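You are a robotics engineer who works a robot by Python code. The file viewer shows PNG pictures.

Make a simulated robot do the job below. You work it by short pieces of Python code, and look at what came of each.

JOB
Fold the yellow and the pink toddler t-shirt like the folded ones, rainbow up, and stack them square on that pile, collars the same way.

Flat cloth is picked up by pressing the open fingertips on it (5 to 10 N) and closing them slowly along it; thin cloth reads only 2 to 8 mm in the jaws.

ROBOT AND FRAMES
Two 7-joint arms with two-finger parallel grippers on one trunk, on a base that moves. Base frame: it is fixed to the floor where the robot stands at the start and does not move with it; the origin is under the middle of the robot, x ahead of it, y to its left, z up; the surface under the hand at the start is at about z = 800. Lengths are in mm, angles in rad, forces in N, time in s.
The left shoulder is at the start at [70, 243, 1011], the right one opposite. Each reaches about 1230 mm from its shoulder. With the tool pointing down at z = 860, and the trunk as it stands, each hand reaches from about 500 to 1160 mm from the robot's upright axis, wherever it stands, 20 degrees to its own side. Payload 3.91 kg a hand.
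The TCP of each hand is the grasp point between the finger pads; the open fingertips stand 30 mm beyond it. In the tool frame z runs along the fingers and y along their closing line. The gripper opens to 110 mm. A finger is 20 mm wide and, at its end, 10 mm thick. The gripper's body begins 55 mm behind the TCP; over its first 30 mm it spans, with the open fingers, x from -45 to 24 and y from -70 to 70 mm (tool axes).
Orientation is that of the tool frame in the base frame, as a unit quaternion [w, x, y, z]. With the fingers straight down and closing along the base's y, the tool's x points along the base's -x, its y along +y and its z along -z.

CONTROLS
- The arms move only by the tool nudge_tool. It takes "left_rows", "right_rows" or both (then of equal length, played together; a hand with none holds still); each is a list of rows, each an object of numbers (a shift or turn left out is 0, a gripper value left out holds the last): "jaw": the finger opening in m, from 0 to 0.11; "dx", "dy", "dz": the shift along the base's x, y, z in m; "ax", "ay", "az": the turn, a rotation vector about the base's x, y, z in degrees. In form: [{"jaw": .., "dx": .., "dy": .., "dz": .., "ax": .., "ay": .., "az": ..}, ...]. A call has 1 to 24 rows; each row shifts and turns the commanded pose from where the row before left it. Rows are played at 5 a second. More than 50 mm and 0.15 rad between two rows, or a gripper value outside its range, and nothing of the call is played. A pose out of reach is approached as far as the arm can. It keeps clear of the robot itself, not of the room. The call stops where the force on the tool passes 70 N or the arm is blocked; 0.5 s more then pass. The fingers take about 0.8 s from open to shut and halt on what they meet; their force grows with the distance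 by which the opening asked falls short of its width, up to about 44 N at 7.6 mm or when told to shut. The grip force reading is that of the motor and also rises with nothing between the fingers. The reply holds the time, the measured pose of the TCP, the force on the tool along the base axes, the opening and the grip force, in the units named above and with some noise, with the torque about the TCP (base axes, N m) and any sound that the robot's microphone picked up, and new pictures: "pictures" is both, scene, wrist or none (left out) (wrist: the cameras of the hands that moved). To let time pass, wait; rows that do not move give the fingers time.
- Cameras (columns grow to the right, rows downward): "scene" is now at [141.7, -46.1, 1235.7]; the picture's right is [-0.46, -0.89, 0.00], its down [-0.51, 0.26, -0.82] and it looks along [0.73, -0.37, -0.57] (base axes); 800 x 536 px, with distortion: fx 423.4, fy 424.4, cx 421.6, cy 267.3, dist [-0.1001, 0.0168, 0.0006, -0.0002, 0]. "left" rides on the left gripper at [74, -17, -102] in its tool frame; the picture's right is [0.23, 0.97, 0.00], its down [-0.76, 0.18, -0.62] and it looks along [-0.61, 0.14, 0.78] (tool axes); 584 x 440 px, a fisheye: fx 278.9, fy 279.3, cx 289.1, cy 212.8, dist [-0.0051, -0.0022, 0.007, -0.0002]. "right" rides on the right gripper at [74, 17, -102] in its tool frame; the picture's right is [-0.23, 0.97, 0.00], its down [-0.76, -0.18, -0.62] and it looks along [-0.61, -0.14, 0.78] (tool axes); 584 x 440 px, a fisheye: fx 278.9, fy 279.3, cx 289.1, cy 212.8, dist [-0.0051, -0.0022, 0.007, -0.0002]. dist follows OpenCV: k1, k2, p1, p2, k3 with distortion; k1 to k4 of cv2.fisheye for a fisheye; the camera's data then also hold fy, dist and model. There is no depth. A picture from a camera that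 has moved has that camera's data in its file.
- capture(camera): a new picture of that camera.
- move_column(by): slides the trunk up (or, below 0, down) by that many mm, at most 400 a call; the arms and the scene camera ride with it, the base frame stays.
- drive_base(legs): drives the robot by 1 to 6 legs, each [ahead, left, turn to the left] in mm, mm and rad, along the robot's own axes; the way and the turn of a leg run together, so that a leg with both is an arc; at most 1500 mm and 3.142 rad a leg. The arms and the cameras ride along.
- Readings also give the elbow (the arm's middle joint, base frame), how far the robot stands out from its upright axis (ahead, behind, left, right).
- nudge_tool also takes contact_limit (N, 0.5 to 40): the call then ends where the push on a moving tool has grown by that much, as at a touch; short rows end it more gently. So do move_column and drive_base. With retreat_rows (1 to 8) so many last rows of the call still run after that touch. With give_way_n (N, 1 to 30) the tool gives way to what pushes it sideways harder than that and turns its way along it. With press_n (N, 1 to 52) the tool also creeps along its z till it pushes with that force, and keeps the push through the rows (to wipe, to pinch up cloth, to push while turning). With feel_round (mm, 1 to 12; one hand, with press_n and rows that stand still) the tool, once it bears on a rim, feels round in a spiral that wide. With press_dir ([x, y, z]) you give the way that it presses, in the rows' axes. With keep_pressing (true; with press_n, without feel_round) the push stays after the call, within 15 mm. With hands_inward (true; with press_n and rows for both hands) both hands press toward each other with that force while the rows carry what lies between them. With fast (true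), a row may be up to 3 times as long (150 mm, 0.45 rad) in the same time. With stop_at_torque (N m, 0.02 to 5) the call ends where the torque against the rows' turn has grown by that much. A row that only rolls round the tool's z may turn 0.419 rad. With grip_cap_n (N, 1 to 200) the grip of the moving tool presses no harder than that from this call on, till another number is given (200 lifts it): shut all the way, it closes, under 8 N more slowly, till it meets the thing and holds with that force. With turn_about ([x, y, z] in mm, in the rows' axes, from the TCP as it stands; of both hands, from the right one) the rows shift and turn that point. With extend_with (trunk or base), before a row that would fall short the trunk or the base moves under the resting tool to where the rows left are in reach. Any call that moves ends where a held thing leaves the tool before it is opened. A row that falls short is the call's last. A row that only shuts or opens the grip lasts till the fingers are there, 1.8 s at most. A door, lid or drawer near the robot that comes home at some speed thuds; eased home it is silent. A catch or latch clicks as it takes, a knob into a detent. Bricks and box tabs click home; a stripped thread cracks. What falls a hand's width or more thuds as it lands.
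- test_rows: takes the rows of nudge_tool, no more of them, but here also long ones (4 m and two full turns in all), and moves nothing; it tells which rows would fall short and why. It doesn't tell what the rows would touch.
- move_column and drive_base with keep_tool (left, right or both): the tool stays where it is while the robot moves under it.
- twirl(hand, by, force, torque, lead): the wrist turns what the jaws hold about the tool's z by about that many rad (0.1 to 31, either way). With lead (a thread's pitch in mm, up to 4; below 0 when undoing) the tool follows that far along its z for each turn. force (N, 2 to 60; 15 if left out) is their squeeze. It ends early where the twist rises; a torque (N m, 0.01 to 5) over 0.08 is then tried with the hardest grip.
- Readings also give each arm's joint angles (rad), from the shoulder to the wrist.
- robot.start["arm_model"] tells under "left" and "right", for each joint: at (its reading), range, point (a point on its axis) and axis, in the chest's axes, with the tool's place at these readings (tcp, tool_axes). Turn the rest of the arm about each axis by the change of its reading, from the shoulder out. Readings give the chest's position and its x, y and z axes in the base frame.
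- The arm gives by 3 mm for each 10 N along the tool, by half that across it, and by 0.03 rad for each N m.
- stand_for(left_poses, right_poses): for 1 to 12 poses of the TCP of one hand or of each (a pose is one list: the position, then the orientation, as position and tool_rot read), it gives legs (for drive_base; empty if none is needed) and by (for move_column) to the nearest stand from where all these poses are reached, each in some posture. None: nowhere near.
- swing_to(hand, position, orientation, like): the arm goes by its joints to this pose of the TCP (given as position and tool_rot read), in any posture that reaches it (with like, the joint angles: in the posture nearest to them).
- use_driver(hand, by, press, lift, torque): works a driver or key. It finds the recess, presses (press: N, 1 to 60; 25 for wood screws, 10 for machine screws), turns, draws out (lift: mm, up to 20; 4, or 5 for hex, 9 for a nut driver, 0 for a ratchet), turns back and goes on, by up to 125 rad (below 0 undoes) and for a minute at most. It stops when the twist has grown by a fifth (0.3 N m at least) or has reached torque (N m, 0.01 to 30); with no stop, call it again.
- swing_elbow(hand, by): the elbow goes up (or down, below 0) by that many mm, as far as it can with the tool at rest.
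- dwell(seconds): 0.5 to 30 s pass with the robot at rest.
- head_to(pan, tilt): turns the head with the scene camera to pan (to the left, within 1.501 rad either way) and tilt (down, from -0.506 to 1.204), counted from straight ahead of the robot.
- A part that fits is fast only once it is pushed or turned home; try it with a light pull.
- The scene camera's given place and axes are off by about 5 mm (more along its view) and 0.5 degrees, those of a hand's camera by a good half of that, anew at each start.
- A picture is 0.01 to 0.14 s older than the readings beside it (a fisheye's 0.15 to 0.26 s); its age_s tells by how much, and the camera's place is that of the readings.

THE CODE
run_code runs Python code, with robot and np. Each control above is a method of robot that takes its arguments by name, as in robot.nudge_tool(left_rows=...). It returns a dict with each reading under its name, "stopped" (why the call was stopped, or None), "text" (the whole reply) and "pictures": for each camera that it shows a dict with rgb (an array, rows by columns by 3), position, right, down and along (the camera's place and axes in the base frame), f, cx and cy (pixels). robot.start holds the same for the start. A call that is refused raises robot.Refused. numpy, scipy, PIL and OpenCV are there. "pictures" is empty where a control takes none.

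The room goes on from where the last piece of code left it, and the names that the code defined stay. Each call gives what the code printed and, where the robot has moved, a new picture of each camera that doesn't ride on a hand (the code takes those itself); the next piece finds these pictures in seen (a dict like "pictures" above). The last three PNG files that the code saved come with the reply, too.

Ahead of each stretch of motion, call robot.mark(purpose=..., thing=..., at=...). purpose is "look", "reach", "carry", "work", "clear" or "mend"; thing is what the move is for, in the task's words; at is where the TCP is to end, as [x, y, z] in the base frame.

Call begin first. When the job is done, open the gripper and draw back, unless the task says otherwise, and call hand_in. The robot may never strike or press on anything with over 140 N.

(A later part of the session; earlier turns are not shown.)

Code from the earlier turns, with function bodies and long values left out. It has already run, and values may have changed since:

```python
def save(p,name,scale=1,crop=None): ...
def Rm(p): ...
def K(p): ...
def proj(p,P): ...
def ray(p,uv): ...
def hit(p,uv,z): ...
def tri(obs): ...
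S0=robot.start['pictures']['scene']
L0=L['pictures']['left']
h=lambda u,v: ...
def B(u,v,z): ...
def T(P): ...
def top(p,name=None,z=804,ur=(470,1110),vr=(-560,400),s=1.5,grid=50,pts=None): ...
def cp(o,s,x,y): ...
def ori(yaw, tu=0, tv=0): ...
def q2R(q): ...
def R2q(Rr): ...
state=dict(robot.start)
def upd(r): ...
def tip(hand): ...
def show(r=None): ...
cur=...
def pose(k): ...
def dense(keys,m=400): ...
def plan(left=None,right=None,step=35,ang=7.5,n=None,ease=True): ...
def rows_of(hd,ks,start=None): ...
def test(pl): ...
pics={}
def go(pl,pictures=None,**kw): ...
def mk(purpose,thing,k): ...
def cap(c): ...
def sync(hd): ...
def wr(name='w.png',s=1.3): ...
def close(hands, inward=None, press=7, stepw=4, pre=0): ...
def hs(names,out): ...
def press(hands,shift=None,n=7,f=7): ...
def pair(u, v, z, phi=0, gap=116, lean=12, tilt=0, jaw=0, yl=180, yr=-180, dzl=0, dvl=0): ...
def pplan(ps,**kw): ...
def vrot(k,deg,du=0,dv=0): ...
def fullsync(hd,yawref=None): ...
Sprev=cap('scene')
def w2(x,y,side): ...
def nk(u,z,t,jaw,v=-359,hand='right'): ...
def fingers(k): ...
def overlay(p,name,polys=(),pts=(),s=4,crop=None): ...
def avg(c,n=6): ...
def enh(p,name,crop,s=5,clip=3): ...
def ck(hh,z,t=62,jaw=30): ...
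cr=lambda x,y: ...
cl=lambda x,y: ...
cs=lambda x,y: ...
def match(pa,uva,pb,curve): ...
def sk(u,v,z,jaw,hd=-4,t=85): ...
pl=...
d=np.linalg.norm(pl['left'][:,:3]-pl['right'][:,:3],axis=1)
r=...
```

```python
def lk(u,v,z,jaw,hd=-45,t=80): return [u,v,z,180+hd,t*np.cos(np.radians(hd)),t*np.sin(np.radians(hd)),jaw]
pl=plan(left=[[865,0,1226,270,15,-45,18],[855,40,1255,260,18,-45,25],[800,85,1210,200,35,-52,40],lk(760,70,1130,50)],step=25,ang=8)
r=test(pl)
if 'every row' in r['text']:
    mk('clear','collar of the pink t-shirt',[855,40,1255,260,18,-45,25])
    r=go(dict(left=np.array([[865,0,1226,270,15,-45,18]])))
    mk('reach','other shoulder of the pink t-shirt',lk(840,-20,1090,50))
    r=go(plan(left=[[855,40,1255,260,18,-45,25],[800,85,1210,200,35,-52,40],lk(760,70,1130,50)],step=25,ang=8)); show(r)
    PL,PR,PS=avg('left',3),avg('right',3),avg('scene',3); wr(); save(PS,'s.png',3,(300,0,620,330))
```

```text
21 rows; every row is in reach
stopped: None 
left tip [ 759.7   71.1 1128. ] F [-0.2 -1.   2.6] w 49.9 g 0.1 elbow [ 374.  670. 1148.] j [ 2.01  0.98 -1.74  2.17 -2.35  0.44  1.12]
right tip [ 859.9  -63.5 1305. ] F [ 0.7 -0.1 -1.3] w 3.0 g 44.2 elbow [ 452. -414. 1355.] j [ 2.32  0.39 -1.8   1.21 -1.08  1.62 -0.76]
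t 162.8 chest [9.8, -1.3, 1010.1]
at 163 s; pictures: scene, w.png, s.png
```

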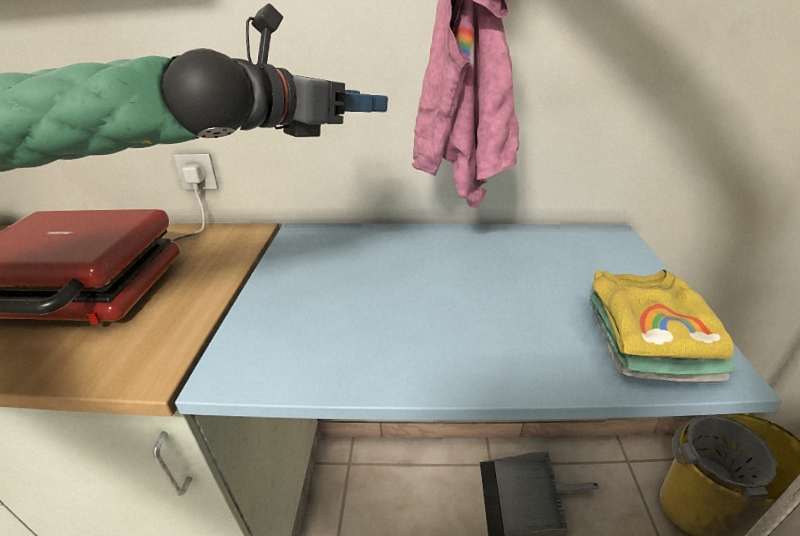

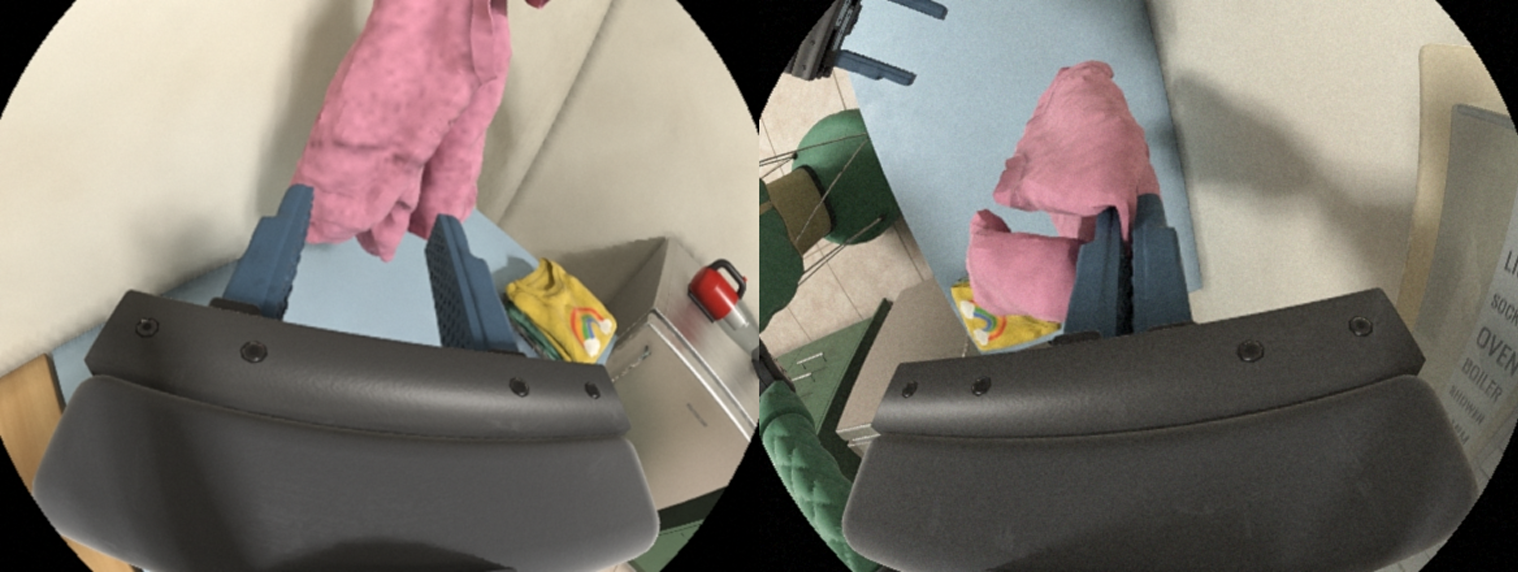

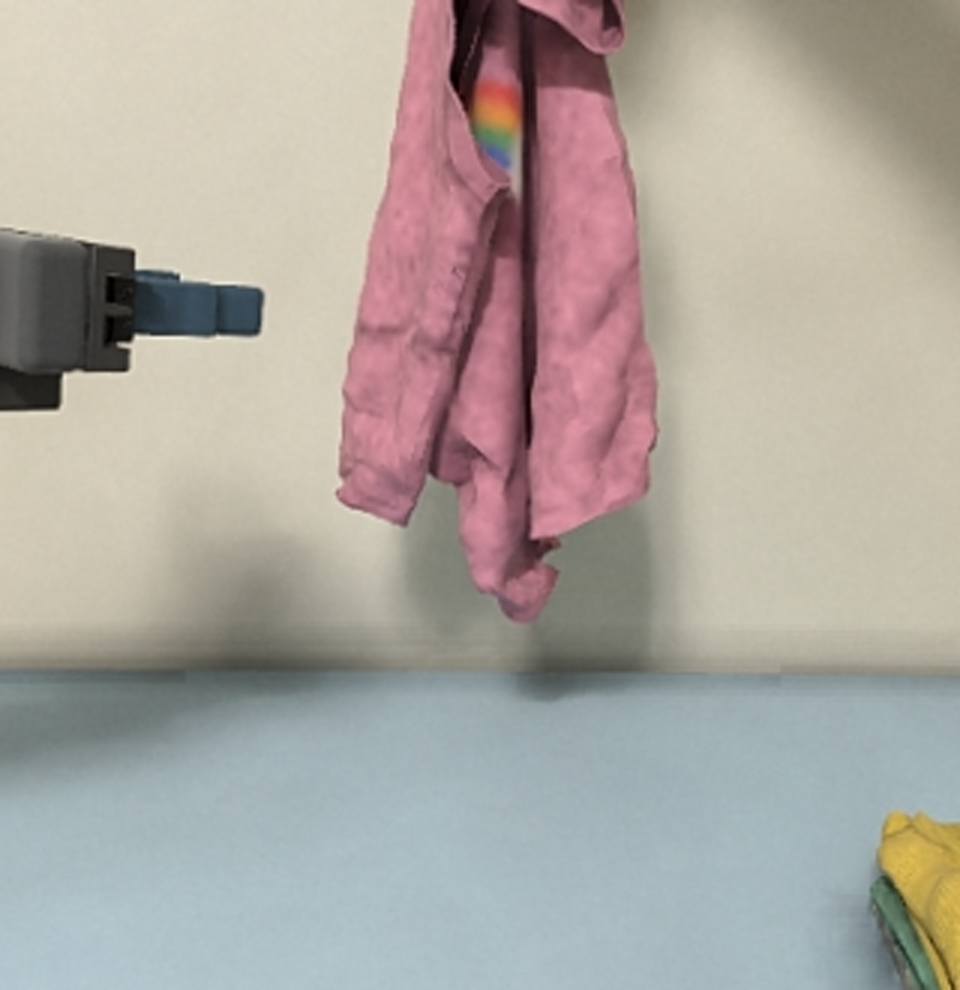

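```python
enh(PL,'a.png',(220,0,420,210),5,2); enh(PS,'b.png',(400,0,540,210),5,2); hs(['a.png','b.png'],'ab.png'); enh(PR,'c.png',(140,30,330,270),4,2)
```

```text
at 163 s; pictures: b.png, ab.png, c.png
```

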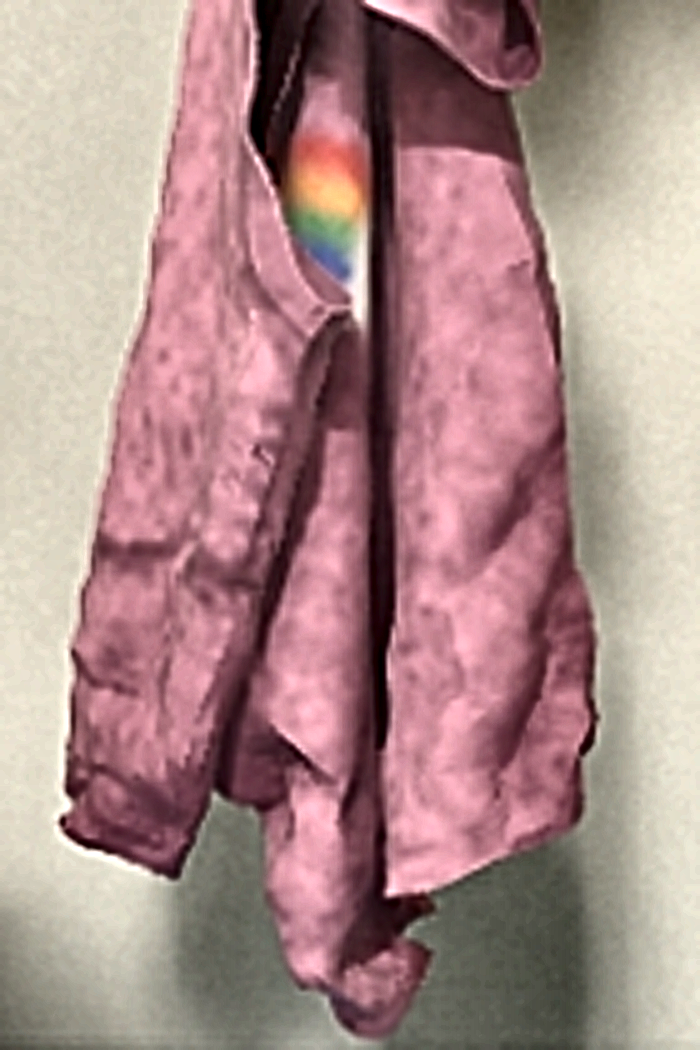

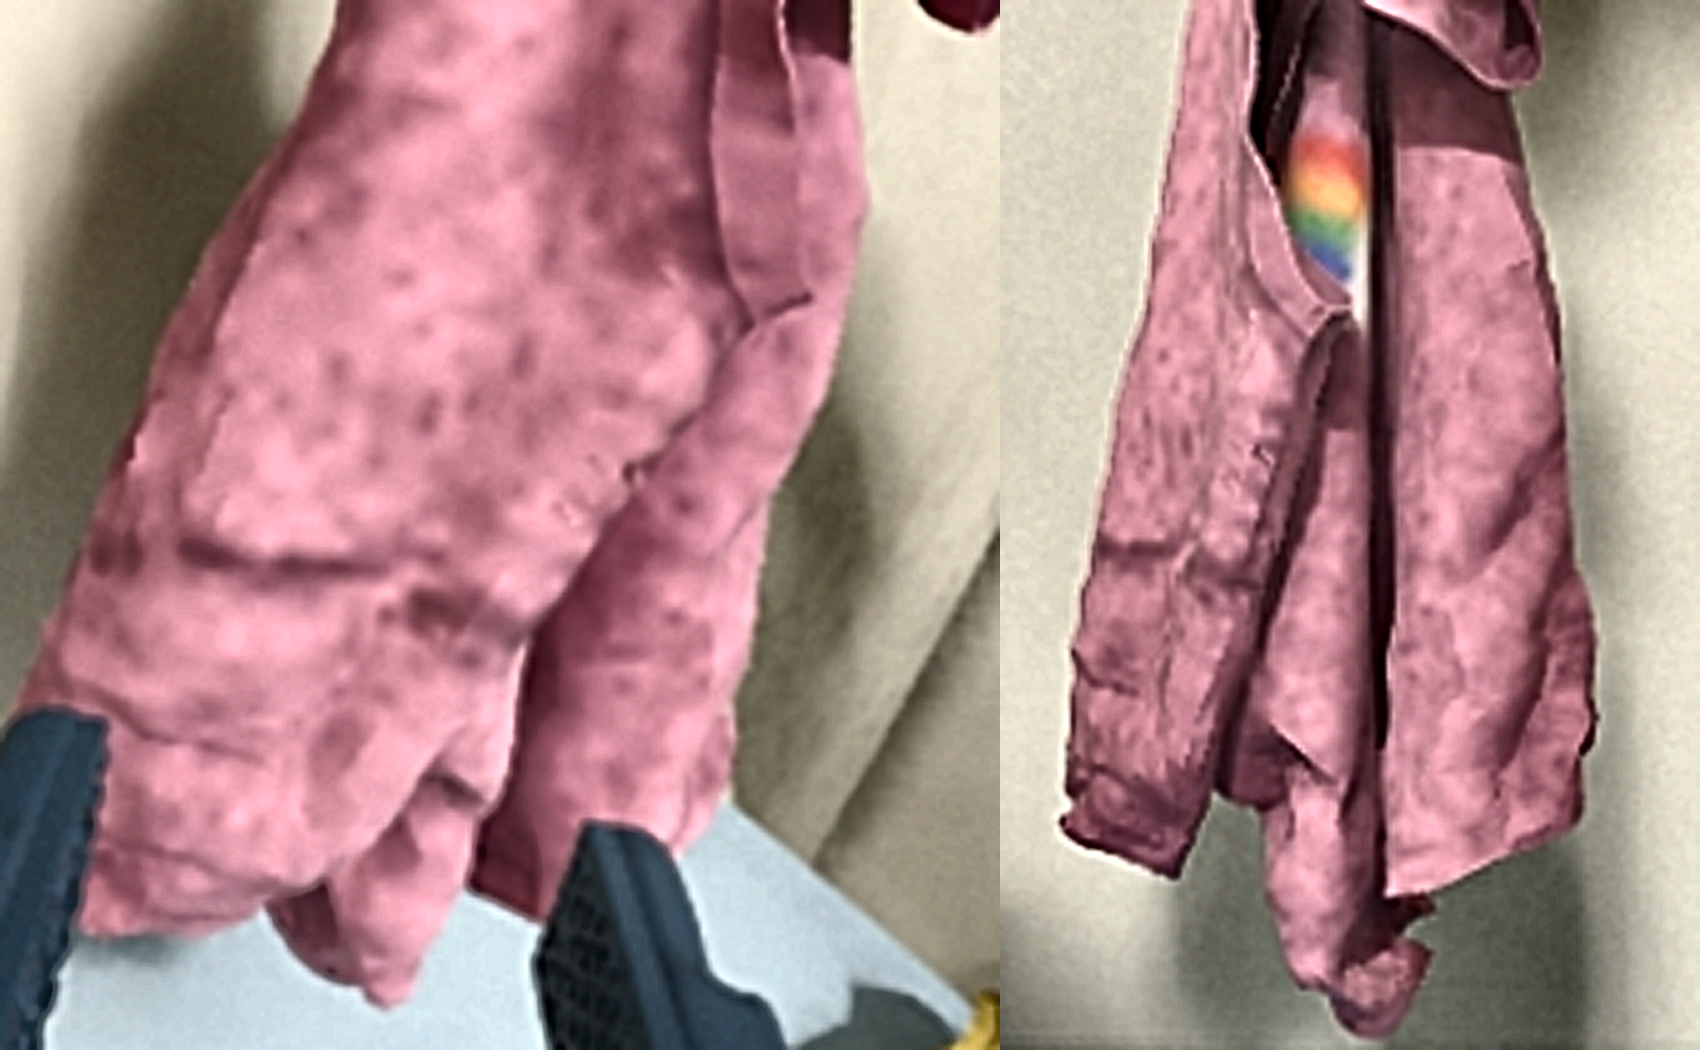

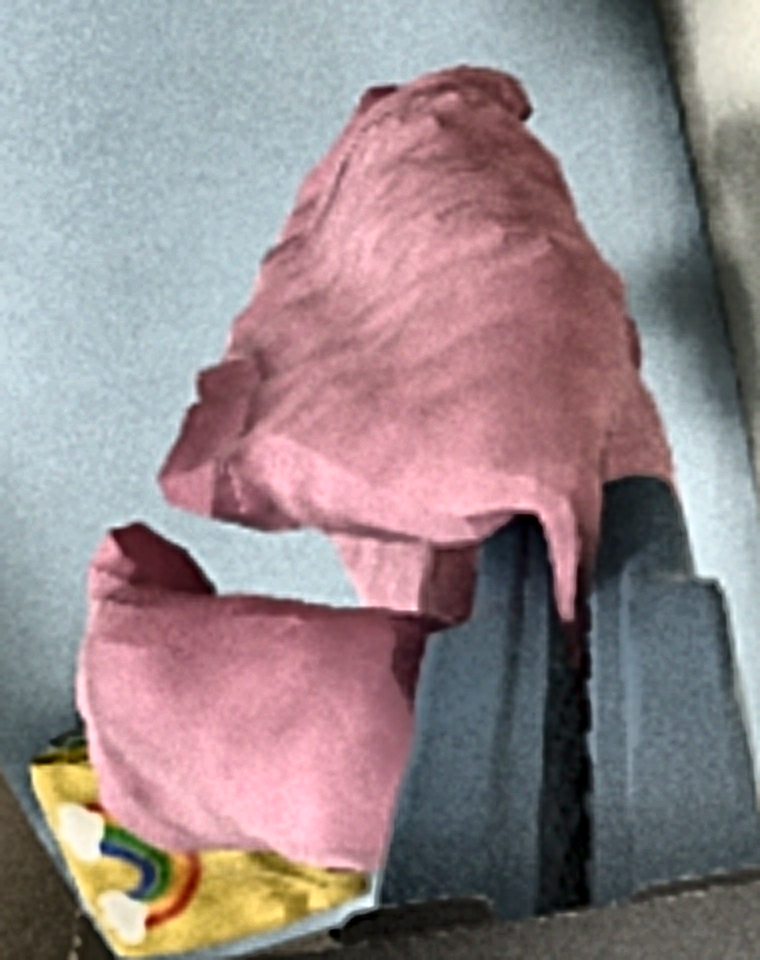

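```python
cl=lambda x,y:cp((220,0),5,x,y); cs=lambda x,y:cp((400,0),5,x,y)
for n,l,s in [('peak',(808,298),(335,308)),('band end',(755,325),(310,338)),('pucker',(633,468),(262,452)),('seam edge',(530,632),(255,588)),('seam 1',(420,603),(192,578)),('seam 2',(385,570),(183,548)),('seam 3',(190,548),(103,548)),('cuff top',(270,900),(178,878)),('cuff low',(80,932),(62,828)),('hem R',(545,920),(388,895)),('hem bottom',(385,1005),(365,1035))]:
    X,e=tri([(PL,cl(*l)),(PS,cs(*s))]); print(n,T(X).round(),e)
top(PR,'a.png',z=1110,ur=(740,960),vr=(-160,80),s=4,grid=20)
```

```text
peak [ 798.  -60. 1176.] [[0.2, -0.5], [-0.1, 0.4]]
band end [ 802.  -54. 1168.] [[0.0, -0.2], [-0.0, 0.1]]
pucker [ 808.  -42. 1136.] [[-0.1, 0.2], [0.0, -0.1]]
seam edge [ 816.  -42. 1094.] [[-0.1, 0.1], [0.0, -0.1]]
seam 1 [ 830.  -23. 1095.] [[-0.6, 1.2], [0.4, -0.8]]
seam 2 [ 838.  -20. 1101.] [[0.2, -0.6], [-0.2, 0.3]]
seam 3 [ 865.    5. 1096.] [[0.0, -0.2], [-0.1, 0.1]]
cuff top [850. -25. 994.] [[-2.4, 4.5], [2.3, -2.8]]
cuff low [ 863.   20. 1002.] [[0.2, -0.4], [-0.2, 0.2]]
hem R [810. -88. 998.] [[-0.2, 0.2], [0.1, -0.2]]
hem bottom [847. -88. 932.] [[0.1, -0.2], [-0.1, 0.1]]
at 163 s; pictures: a.png
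```

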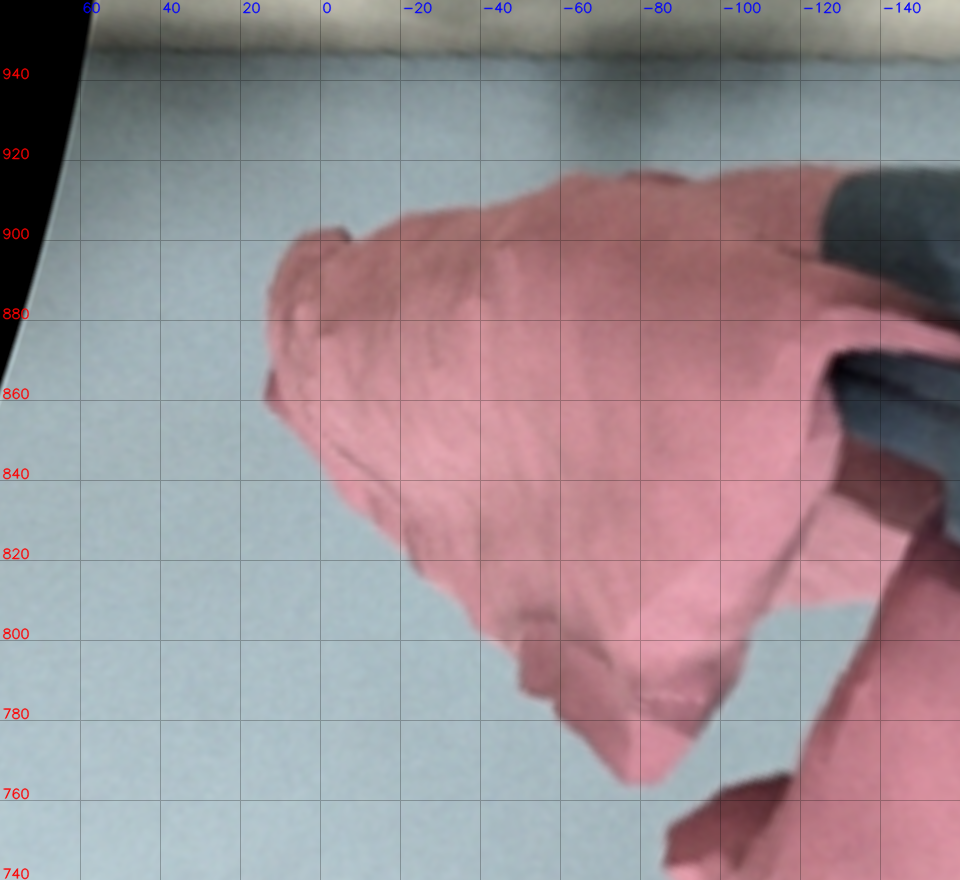

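```python
kr=vrot(cur['right'],-65); kr[:3]=[860,-65,1305]
pl=plan(left=[lk(795,25,1095,40,hd=-22,t=86)],right=[kr],step=20,ang=5)
r=test(pl)
if 'every row' in r['text']:
    r=go(pl); show(r)
    PL,PR,PS=avg('left',3),avg('right',3),avg('scene',3); wr()
    enh(PL,'a.png',(200,0,400,210),5,2); enh(PS,'b.png',(390,0,530,210),5,2); hs(['a.png','b.png'],'ab.png'); top(PR,'a.png',z=1095,ur=(760,960),vr=(-140,80),s=4,grid=20)
```

```text
15 rows; every row is in reach
stopped: None 
left tip [ 794.    26.2 1092.7] F [-0.6 -1.5  3.2] w 40.9 g 0.1 elbow [ 471.  596. 1104.] j [ 1.8   0.78 -1.61  2.2  -2.86  1.04  1.52]
right tip [ 860.9  -65.4 1304.2] F [ 0.7 -0.1 -1.3] w 3.0 g 44.3 elbow [ 434. -338. 1400.] j [ 2.42  0.24 -2.04  1.12 -1.04  1.75  0.26]
t 166.7 chest [10.0, -1.5, 1009.7]
at 167 s; pictures: scene, b.png, ab.png, a.png
```

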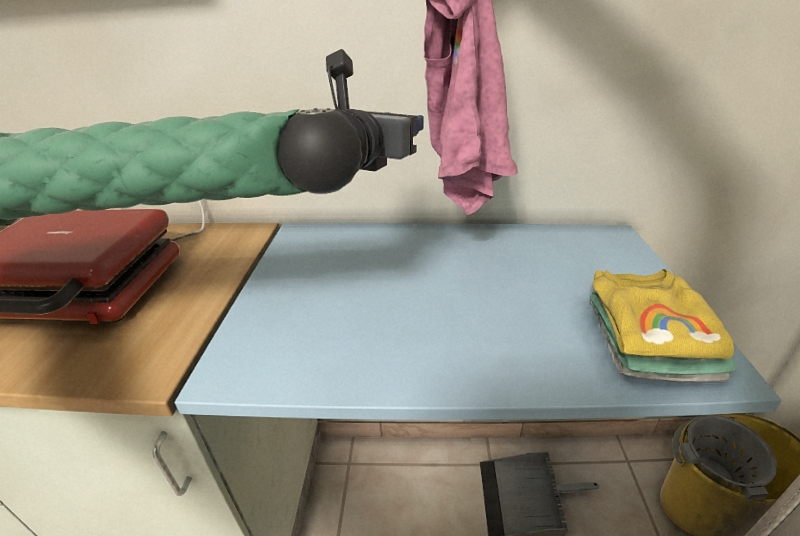

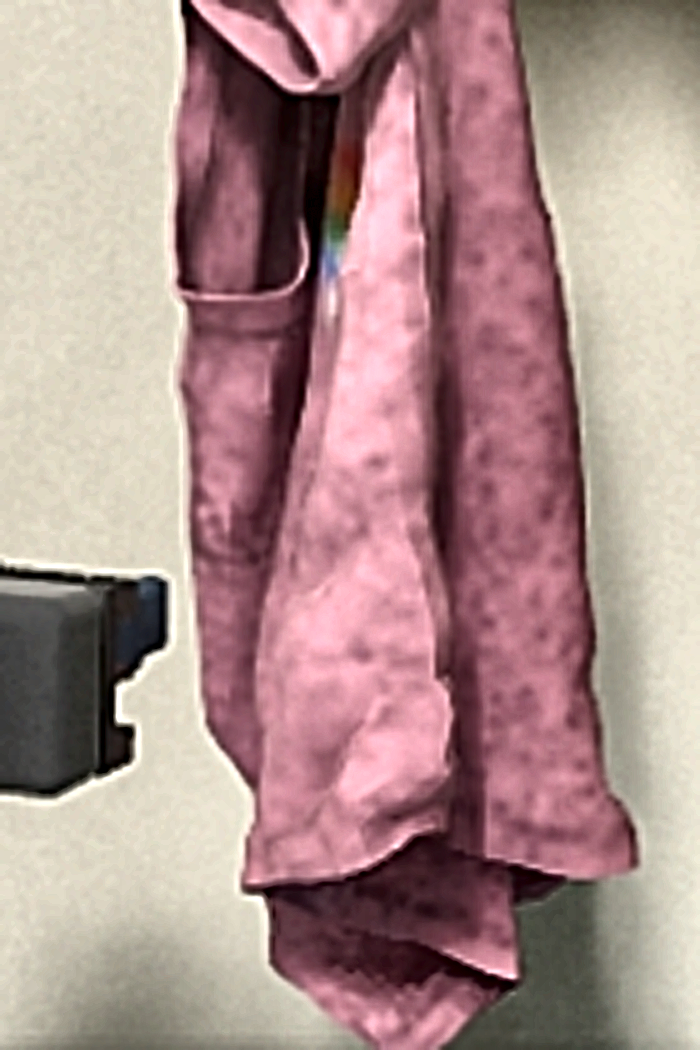

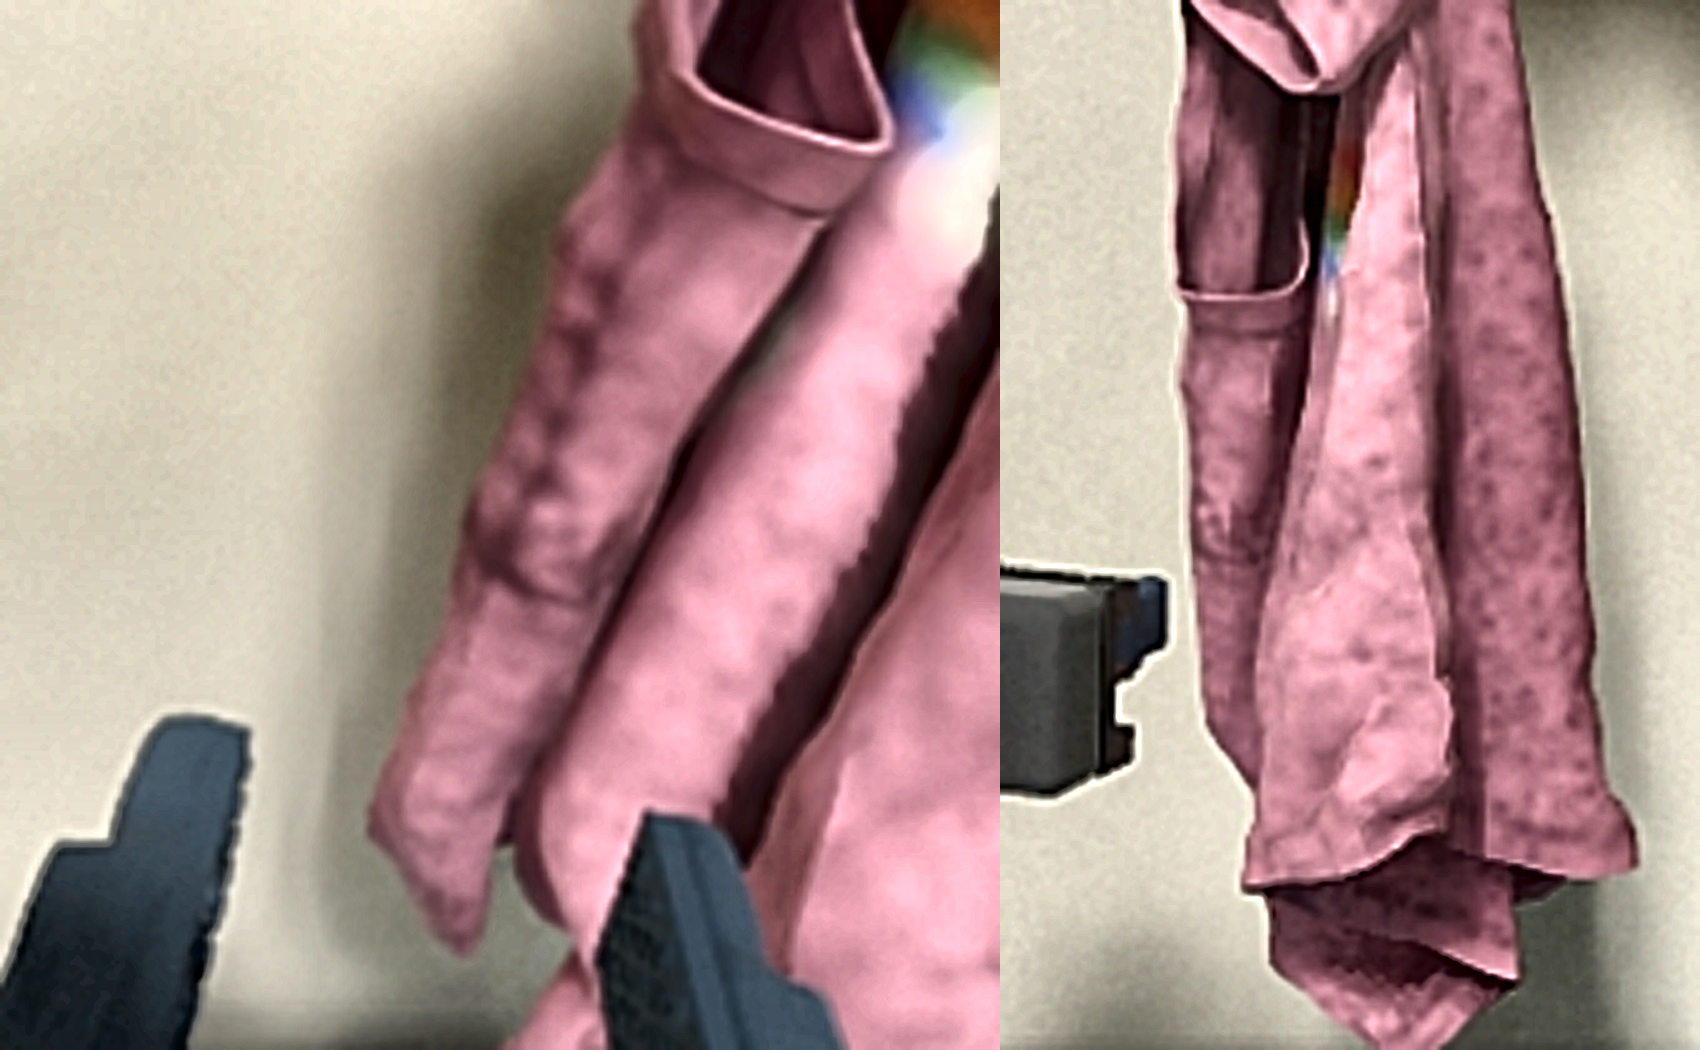

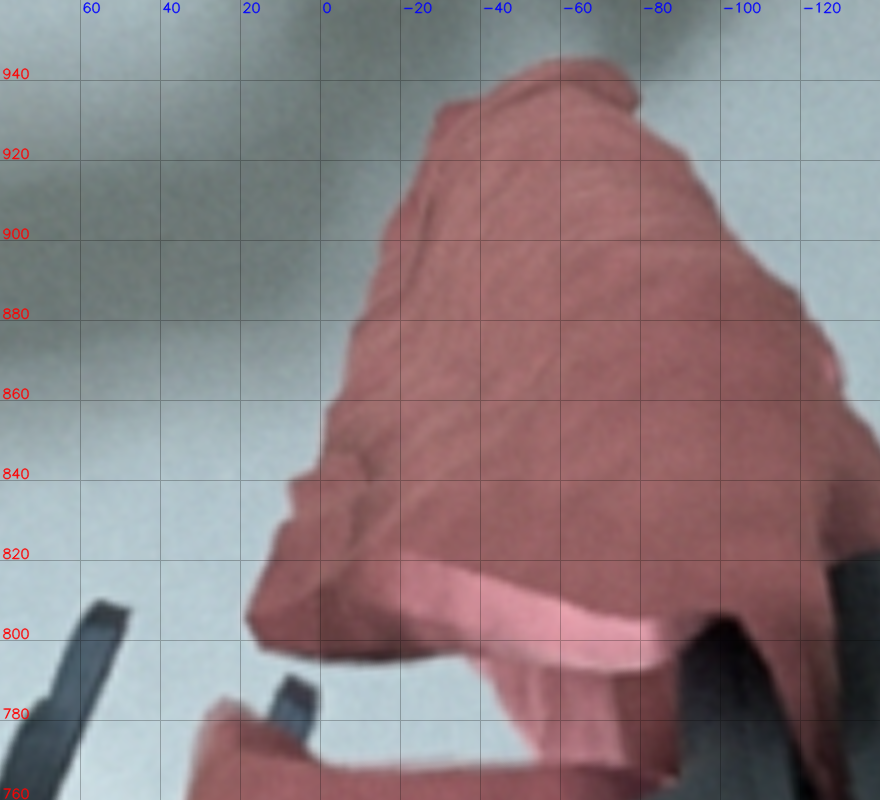

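```python
cl=lambda x,y:cp((200,0),5,x,y); cs=lambda x,y:cp((390,0),5,x,y)
for n,l,s in [('peak',(690,80),(183,297)),('band r',(888,150),(300,280)),('seam L',(470,545),(192,545)),('seam M',(545,595),(230,560)),('seam R',(620,560),(268,555)),('pucker',(570,330),(205,440)),('hem R',None,None)][:-1]:
    X,e=tri([(PL,cl(*l)),(PS,cs(*s))]); print(n,T(X).round(),e)
print(T(PL['position']))
for u in (850,860,870,880):
    out=[]
    for q in [(455,620),(590,660),(560,720),(745,720)]:
        v=ray(PL,cl(*q)); o=PL['position']; out.append(T(o+v*(u-T(o)[0])/T(v)[0]).round().tolist())
    print(u,out)
```

```text
peak [ 842.   -4. 1176.] [[-0.1, 1.8], [-0.1, -0.8]]
band r [ 846.  -40. 1178.] [[0.3, -1.8], [0.1, 1.0]]
seam L [ 874.   -8. 1095.] [[-0.0, 0.1], [0.1, -0.1]]
seam M [ 867.  -20. 1091.] [[0.5, -0.7], [-0.1, 0.4]]
seam R [ 870.  -34. 1094.] [[-1.0, 2.0], [0.4, -1.2]]
pucker [ 869.  -12. 1132.] [[-1.1, 3.5], [0.3, -1.9]]
[ 682.60358075   89.43713738 1175.3       ]
850 [[850.0, 3.0, 1093.0], [850.0, -21.0, 1088.0], [850.0, -19.0, 1077.0], [850.0, -55.0, 1078.0]]
860 [[860.0, -2.0, 1088.0], [860.0, -28.0, 1082.0], [860.0, -26.0, 1071.0], [860.0, -64.0, 1072.0]]
870 [[870.0, -7.0, 1083.0], [870.0, -34.0, 1077.0], [870.0, -32.0, 1065.0], [870.0, -72.0, 1066.0]]
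880 [[880.0, -12.0, 1078.0], [880.0, -41.0, 1072.0], [880.0, -39.0, 1059.0], [880.0, -81.0, 1061.0]]
at 167 s; pictures: none, as the robot has not moved
```

```python
mk('reach','other shoulder of the pink t-shirt',lk(895,-30,1087,34,hd=-20,t=88))
r=go(plan(left=[lk(840,-9,1089,34,hd=-20,t=88),lk(896,-30,1088,34,hd=-20,t=88)],step=15)); show(r); wr('w0.png')
r=go(dict(left=np.array([lk(896,-30,1088,w,hd=-20,t=88) for w in (26,18,10,4,0)]))); show(r); wr()
```

```text
stopped: None 
left tip [ 803.5   17.1 1091.5] F [-0.6 -1.5  3.2] w 38.0 g 0.1 elbow [505. 559. 939.] j [ 1.37  0.69 -1.13  2.18 -2.86  1.14  1.16]
right tip [ 860.7  -65.6 1304.4] F [-2.3 -0.4 -1.9] w 3.0 g 43.7 elbow [ 433. -336. 1402.] j [ 2.43  0.23 -2.06  1.11 -1.02  1.74  0.26]
t 168.5 chest [9.9, -1.9, 1009.2]
stopped: None 
left tip [ 803.7   17.2 1091.1] F [-0.6 -1.5  2.7] w 0.0 g 33.5 elbow [505. 559. 940.] j [ 1.38  0.69 -1.13  2.18 -2.85  1.15  1.15]
right tip [ 861.1  -65.2 1304.1] F [-0.1  0.5 -1.1] w 3.0 g 44.2 elbow [ 432. -337. 1402.] j [ 2.43  0.24 -2.06  1.12 -1.03  1.74  0.26]
t 170.7 chest [10.0, -1.9, 1009.2]
at 171 s; pictures: scene, w0.png, w.png
```

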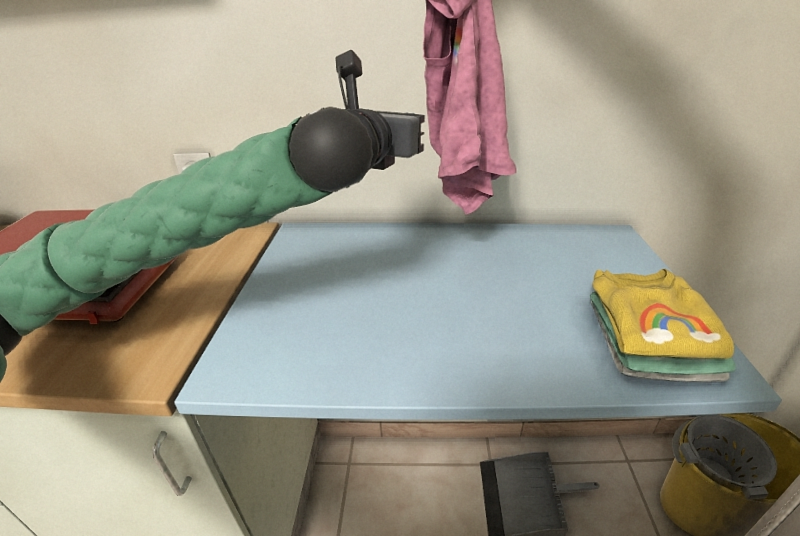

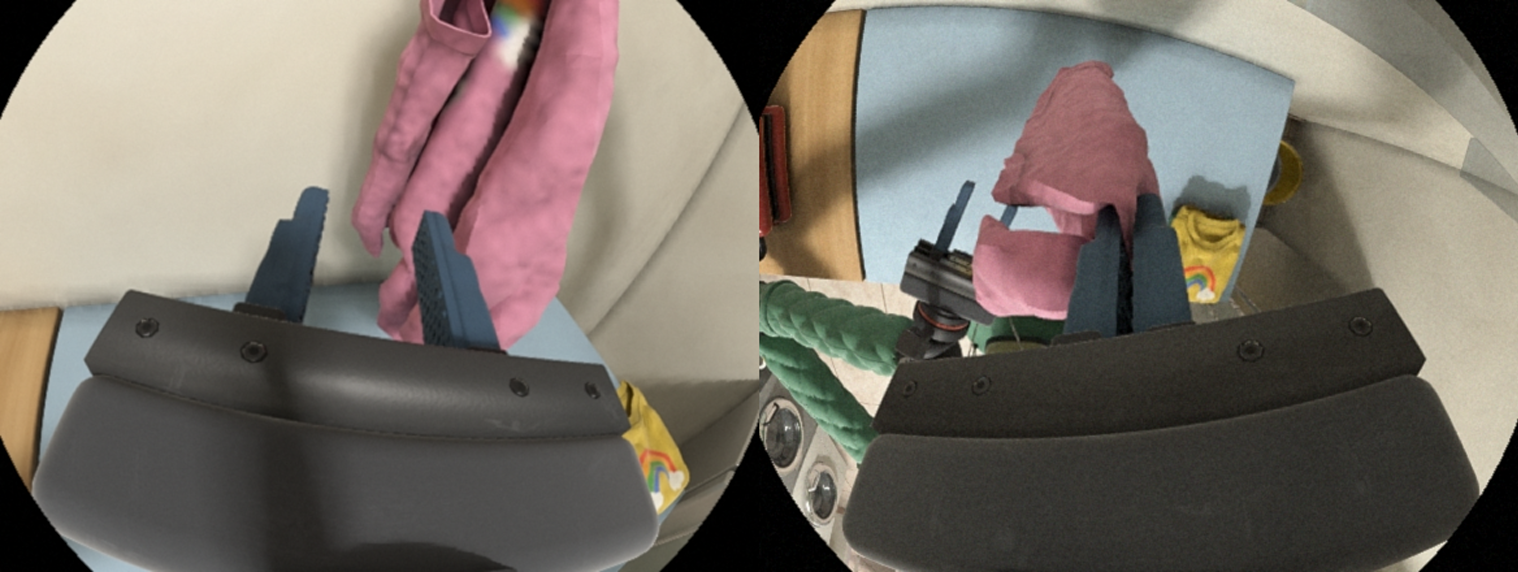

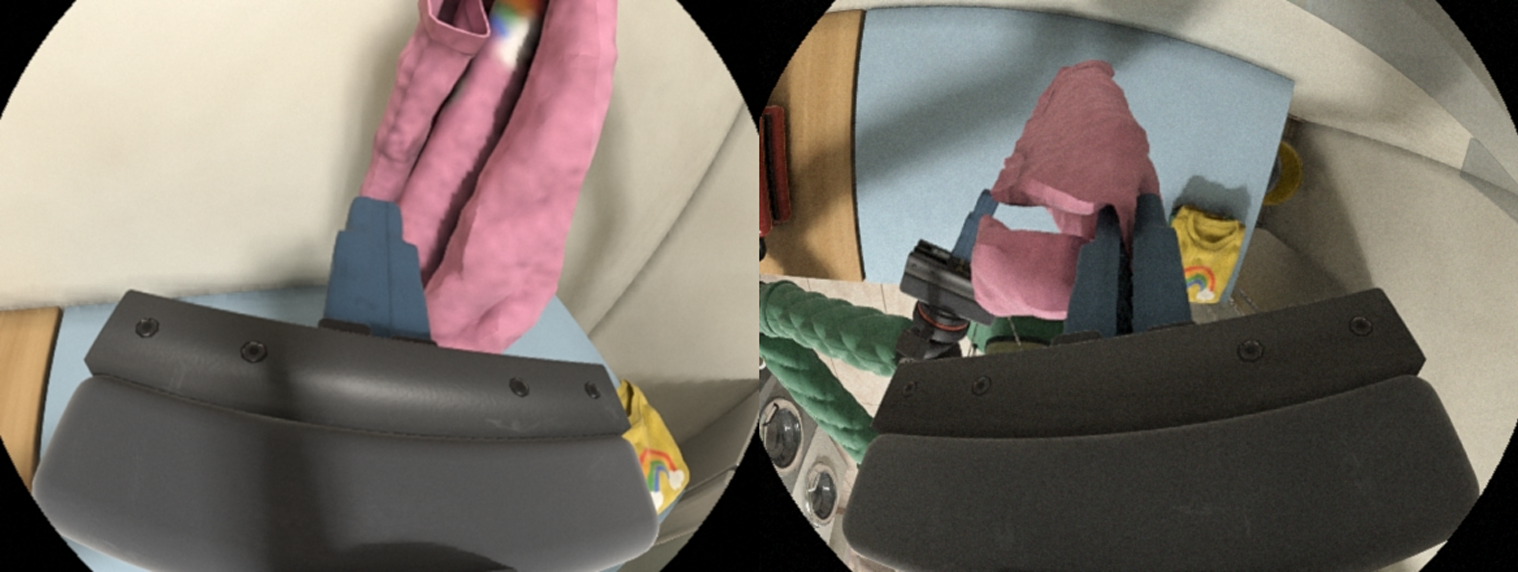

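```python
print(state['text'][-900:])
fullsync('left'); print(cur['left'])
def go(pl,pictures=None,check=True,**kw):
    N=len(next(iter(pl.values()))); r=None
    nch=int(np.ceil(N/24)); cuts=np.linspace(0,N,nch+1).round().astype(int)
    for a,b in zip(cuts[:-1],cuts[1:]):
        args={hd+'_rows':rows_of(hd,ks[a:b]) for hd,ks in pl.items()}
        if check:
            t=robot.test_rows(**args)['text']
            if 'every row' not in t: raise RuntimeError(t)
        if pictures and b==N: args['pictures']=pictures
        r=upd(robot.nudge_tool(**args,**kw))
        for hd,ks in pl.items(): cur[hd]=np.array(ks[b-1],float)
        bad=[hd for hd in pl if np.linalg.norm(tip(hd)-cur[hd][:3])>9]
        if r['stopped'] or bad:
            for hd in pl: fullsync(hd)
            raise RuntimeError('stopped or short: '+r['text'])
    pics.update(r['pictures']); return r
for t in (70,60):
    test(plan(left=[lk(820,3,1094,34,hd=-24,t=t),lk(896,-30,1086,34,hd=-24,t=t)],step=15))
a=np.hstack([S0['rgb'][190:350,0:160],Sprev['rgb'][170:330,0:160],pics['scene']['rgb'][190:350,0:200],cap('scene')['rgb'][190:350,0:200]]); save(a,'a.png',2)
for n,l,s in [('handle',(1085,410),(0,610))]: pass
print('handle at z880',T(hit(L0,h(1085,410),880)).round(),T(hit(L0,h(1010,292),880)).round())
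```

```text
-1.13, 2.96]
left_wrist_torque: [0.25, 0.27, 0.22]
left_grip_width: 0.0
left_grasp_force: 33.5
left_joint angles: [1.375, 0.686, -1.126, 2.18, -2.85, 1.148, 1.152]
left_elbow: [664.0, 356.0, 940.0]
right_position: [785.2, -344.2, 1332.9]
right_tool_rot: [0.128, 0.989, 0.048, 0.053]
right_force: [0.1, 0.5, -1.1]
right_mean force: [-1.27, -0.11, -1.52]
right_wrist_torque: [-0.05, 0.01, 0.06]
right_grip_width: 3.0
right_grasp_force: 44.2
right_joint angles: [2.429, 0.236, -2.056, 1.115, -1.026, 1.738, 0.26]
right_elbow: [293.0, -463.0, 1402.0]
left joints allow a turn about the tool's z of: [4.363, -2.094]
trunk travel left (down, up): [-456.0, 484.0]
robot x, y, heading: [-2.5, -0.4, -0.344]
stands out: [930.0, 270.0, 650.0, 440.0]
chest position: [10.0, -1.9, 1009.2]
chest axes: [[0.9413, -0.3375, -0.0098], [0.3375, 0.9413, -0.0012], [0.0096, -0.0021, 1.0]]
head pan, tilt: [0.002, 0.552]
[ 803.7285836    17.17205326 1091.06113595  158.36775314   80.03988608
  -31.73881396    0.        ]
10 rows; every row is in reach
11 rows; every row is in reach
handle at z880 [607. 749. 880.] [612. 540. 880.]
at 174 s; pictures: scene, a.png
```

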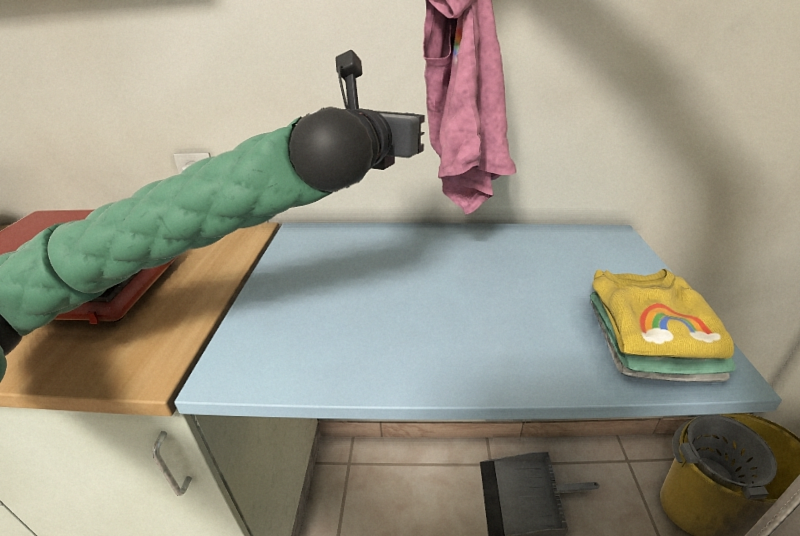

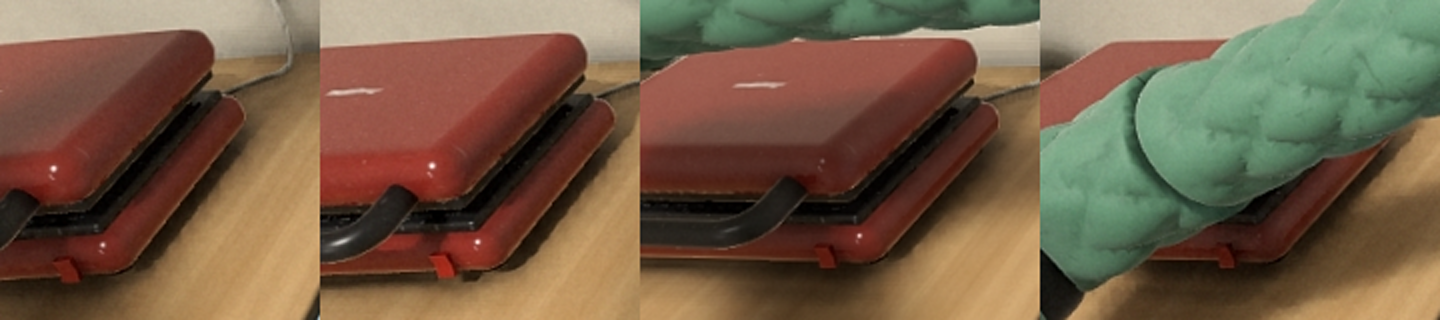

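```python
mk('mend','left arm posture for the shoulder of the pink t-shirt',lk(806,11,1098,34,hd=-24,t=64))
r=go(plan(left=[lk(806,11,1098,34,hd=-24,t=64)],step=15)); show(r)
if T(state['left_elbow'])[2]<1120:
    r=upd(robot.swing_elbow(hand='left',by=float(1170-T(state['left_elbow'])[2]))); show(r)
PL,PR,PS=avg('left',3),avg('right',3),avg('scene',3)
g=list(fingers(lk(896,-30,1082,34,hd=-24,t=64)))+list(fingers(lk(866,-17,1090,34,hd=-24,t=64)))
overlay(PL,'a.png',g,[B(874,-8,1095),B(867,-20,1091),B(870,-34,1094)],s=4,crop=(180,0,430,230))
```

```text
stopped: None 
left tip [ 806.    10.6 1097.8] F [-0.4 -0.9  2.7] w 34.0 g 0.2 elbow [ 521.  544. 1011.] j [ 1.53  0.65 -1.13  2.07 -2.33  1.3   0.98]
right tip [ 860.9  -65.6 1304. ] F [-1.  -0.7 -1.2] w 3.0 g 43.9 elbow [ 432. -337. 1404.] j [ 2.43  0.24 -2.06  1.12 -1.03  1.74  0.26]
t 175.2 chest [9.9, -2.3, 1011.5]
stopped: None 
left tip [ 806.1   11.  1098.4] F [-0.3 -1.   2.7] w 34.0 g 0.1 elbow [ 475.  569. 1163.] j [ 1.93  0.72 -1.6   2.07 -2.25  1.04  1.22]
right tip [ 861.3  -65.1 1304. ] F [ 0.6  0.1 -1.5] w 3.0 g 44.0 elbow [ 432. -338. 1402.] j [ 2.43  0.24 -2.05  1.12 -1.03  1.74  0.26]
t 177.1 chest [10.0, -1.8, 1009.9]
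at 177 s; pictures: scene, a.png
```

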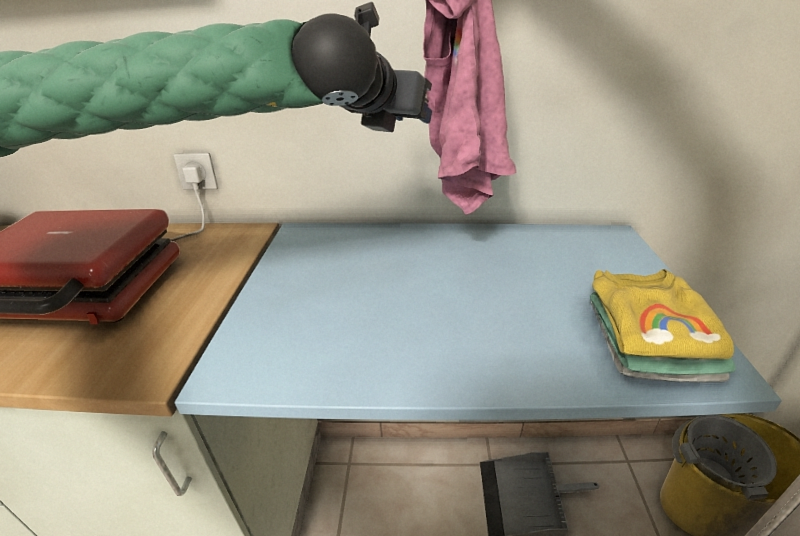

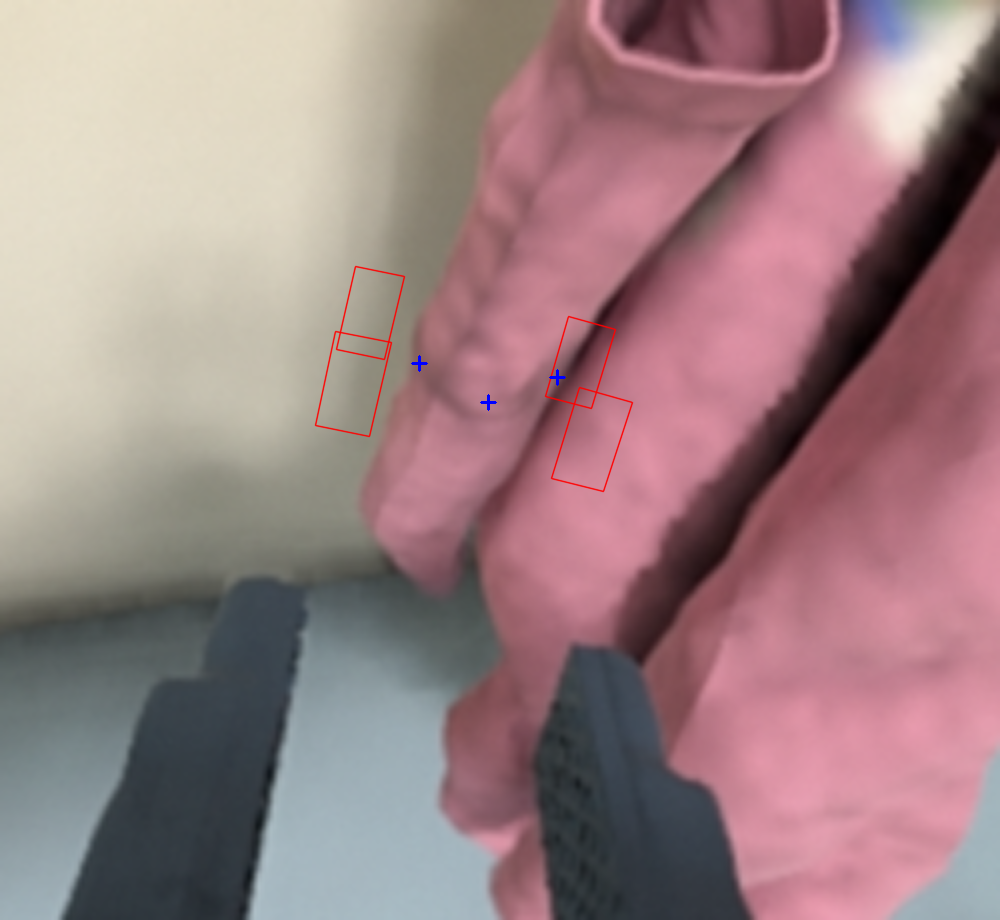

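```python
mk('reach','other shoulder of the pink t-shirt',lk(897,-29,1082,34,hd=-24,t=64))
r=go(plan(left=[lk(864,-15,1091,34,hd=-24,t=64),lk(897,-29,1082,34,hd=-24,t=64)],step=15)); show(r); wr('w0.png')
r=go(dict(left=np.array([lk(897,-29,1082,w,hd=-24,t=64) for w in (26,18,10,4,0)]))); show(r); wr()
```

```text
stopped: None 
left tip [ 897.1  -30.  1082.1] F [-0.4 -1.1  2.6] w 34.0 g 0.1 elbow [ 518.  513. 1154.] j [ 1.88  0.59 -1.63  1.85 -2.27  0.95  1.17]
right tip [ 861.1  -65.5 1304.2] F [ 0.8  0.4 -1.3] w 3.0 g 43.7 elbow [ 432. -338. 1404.] j [ 2.43  0.24 -2.05  1.12 -1.03  1.74  0.26]
t 179.6 chest [10.3, -2.4, 1010.8]
stopped: None 
left tip [ 897.2  -29.2 1082.3] F [-0.5 -0.9  2.5] w 2.3 g 44.2 elbow [ 518.  514. 1154.] j [ 1.88  0.59 -1.63  1.85 -2.27  0.95  1.16]
right tip [ 860.8  -65.8 1304.3] F [-6.4 -3.2 -2. ] w 3.0 g 43.6 elbow [ 432. -337. 1403.] j [ 2.43  0.24 -2.05  1.12 -1.03  1.74  0.26]
t 182.6 chest [10.2, -2.4, 1010.8]
at 183 s; pictures: scene, w0.png, w.png
```

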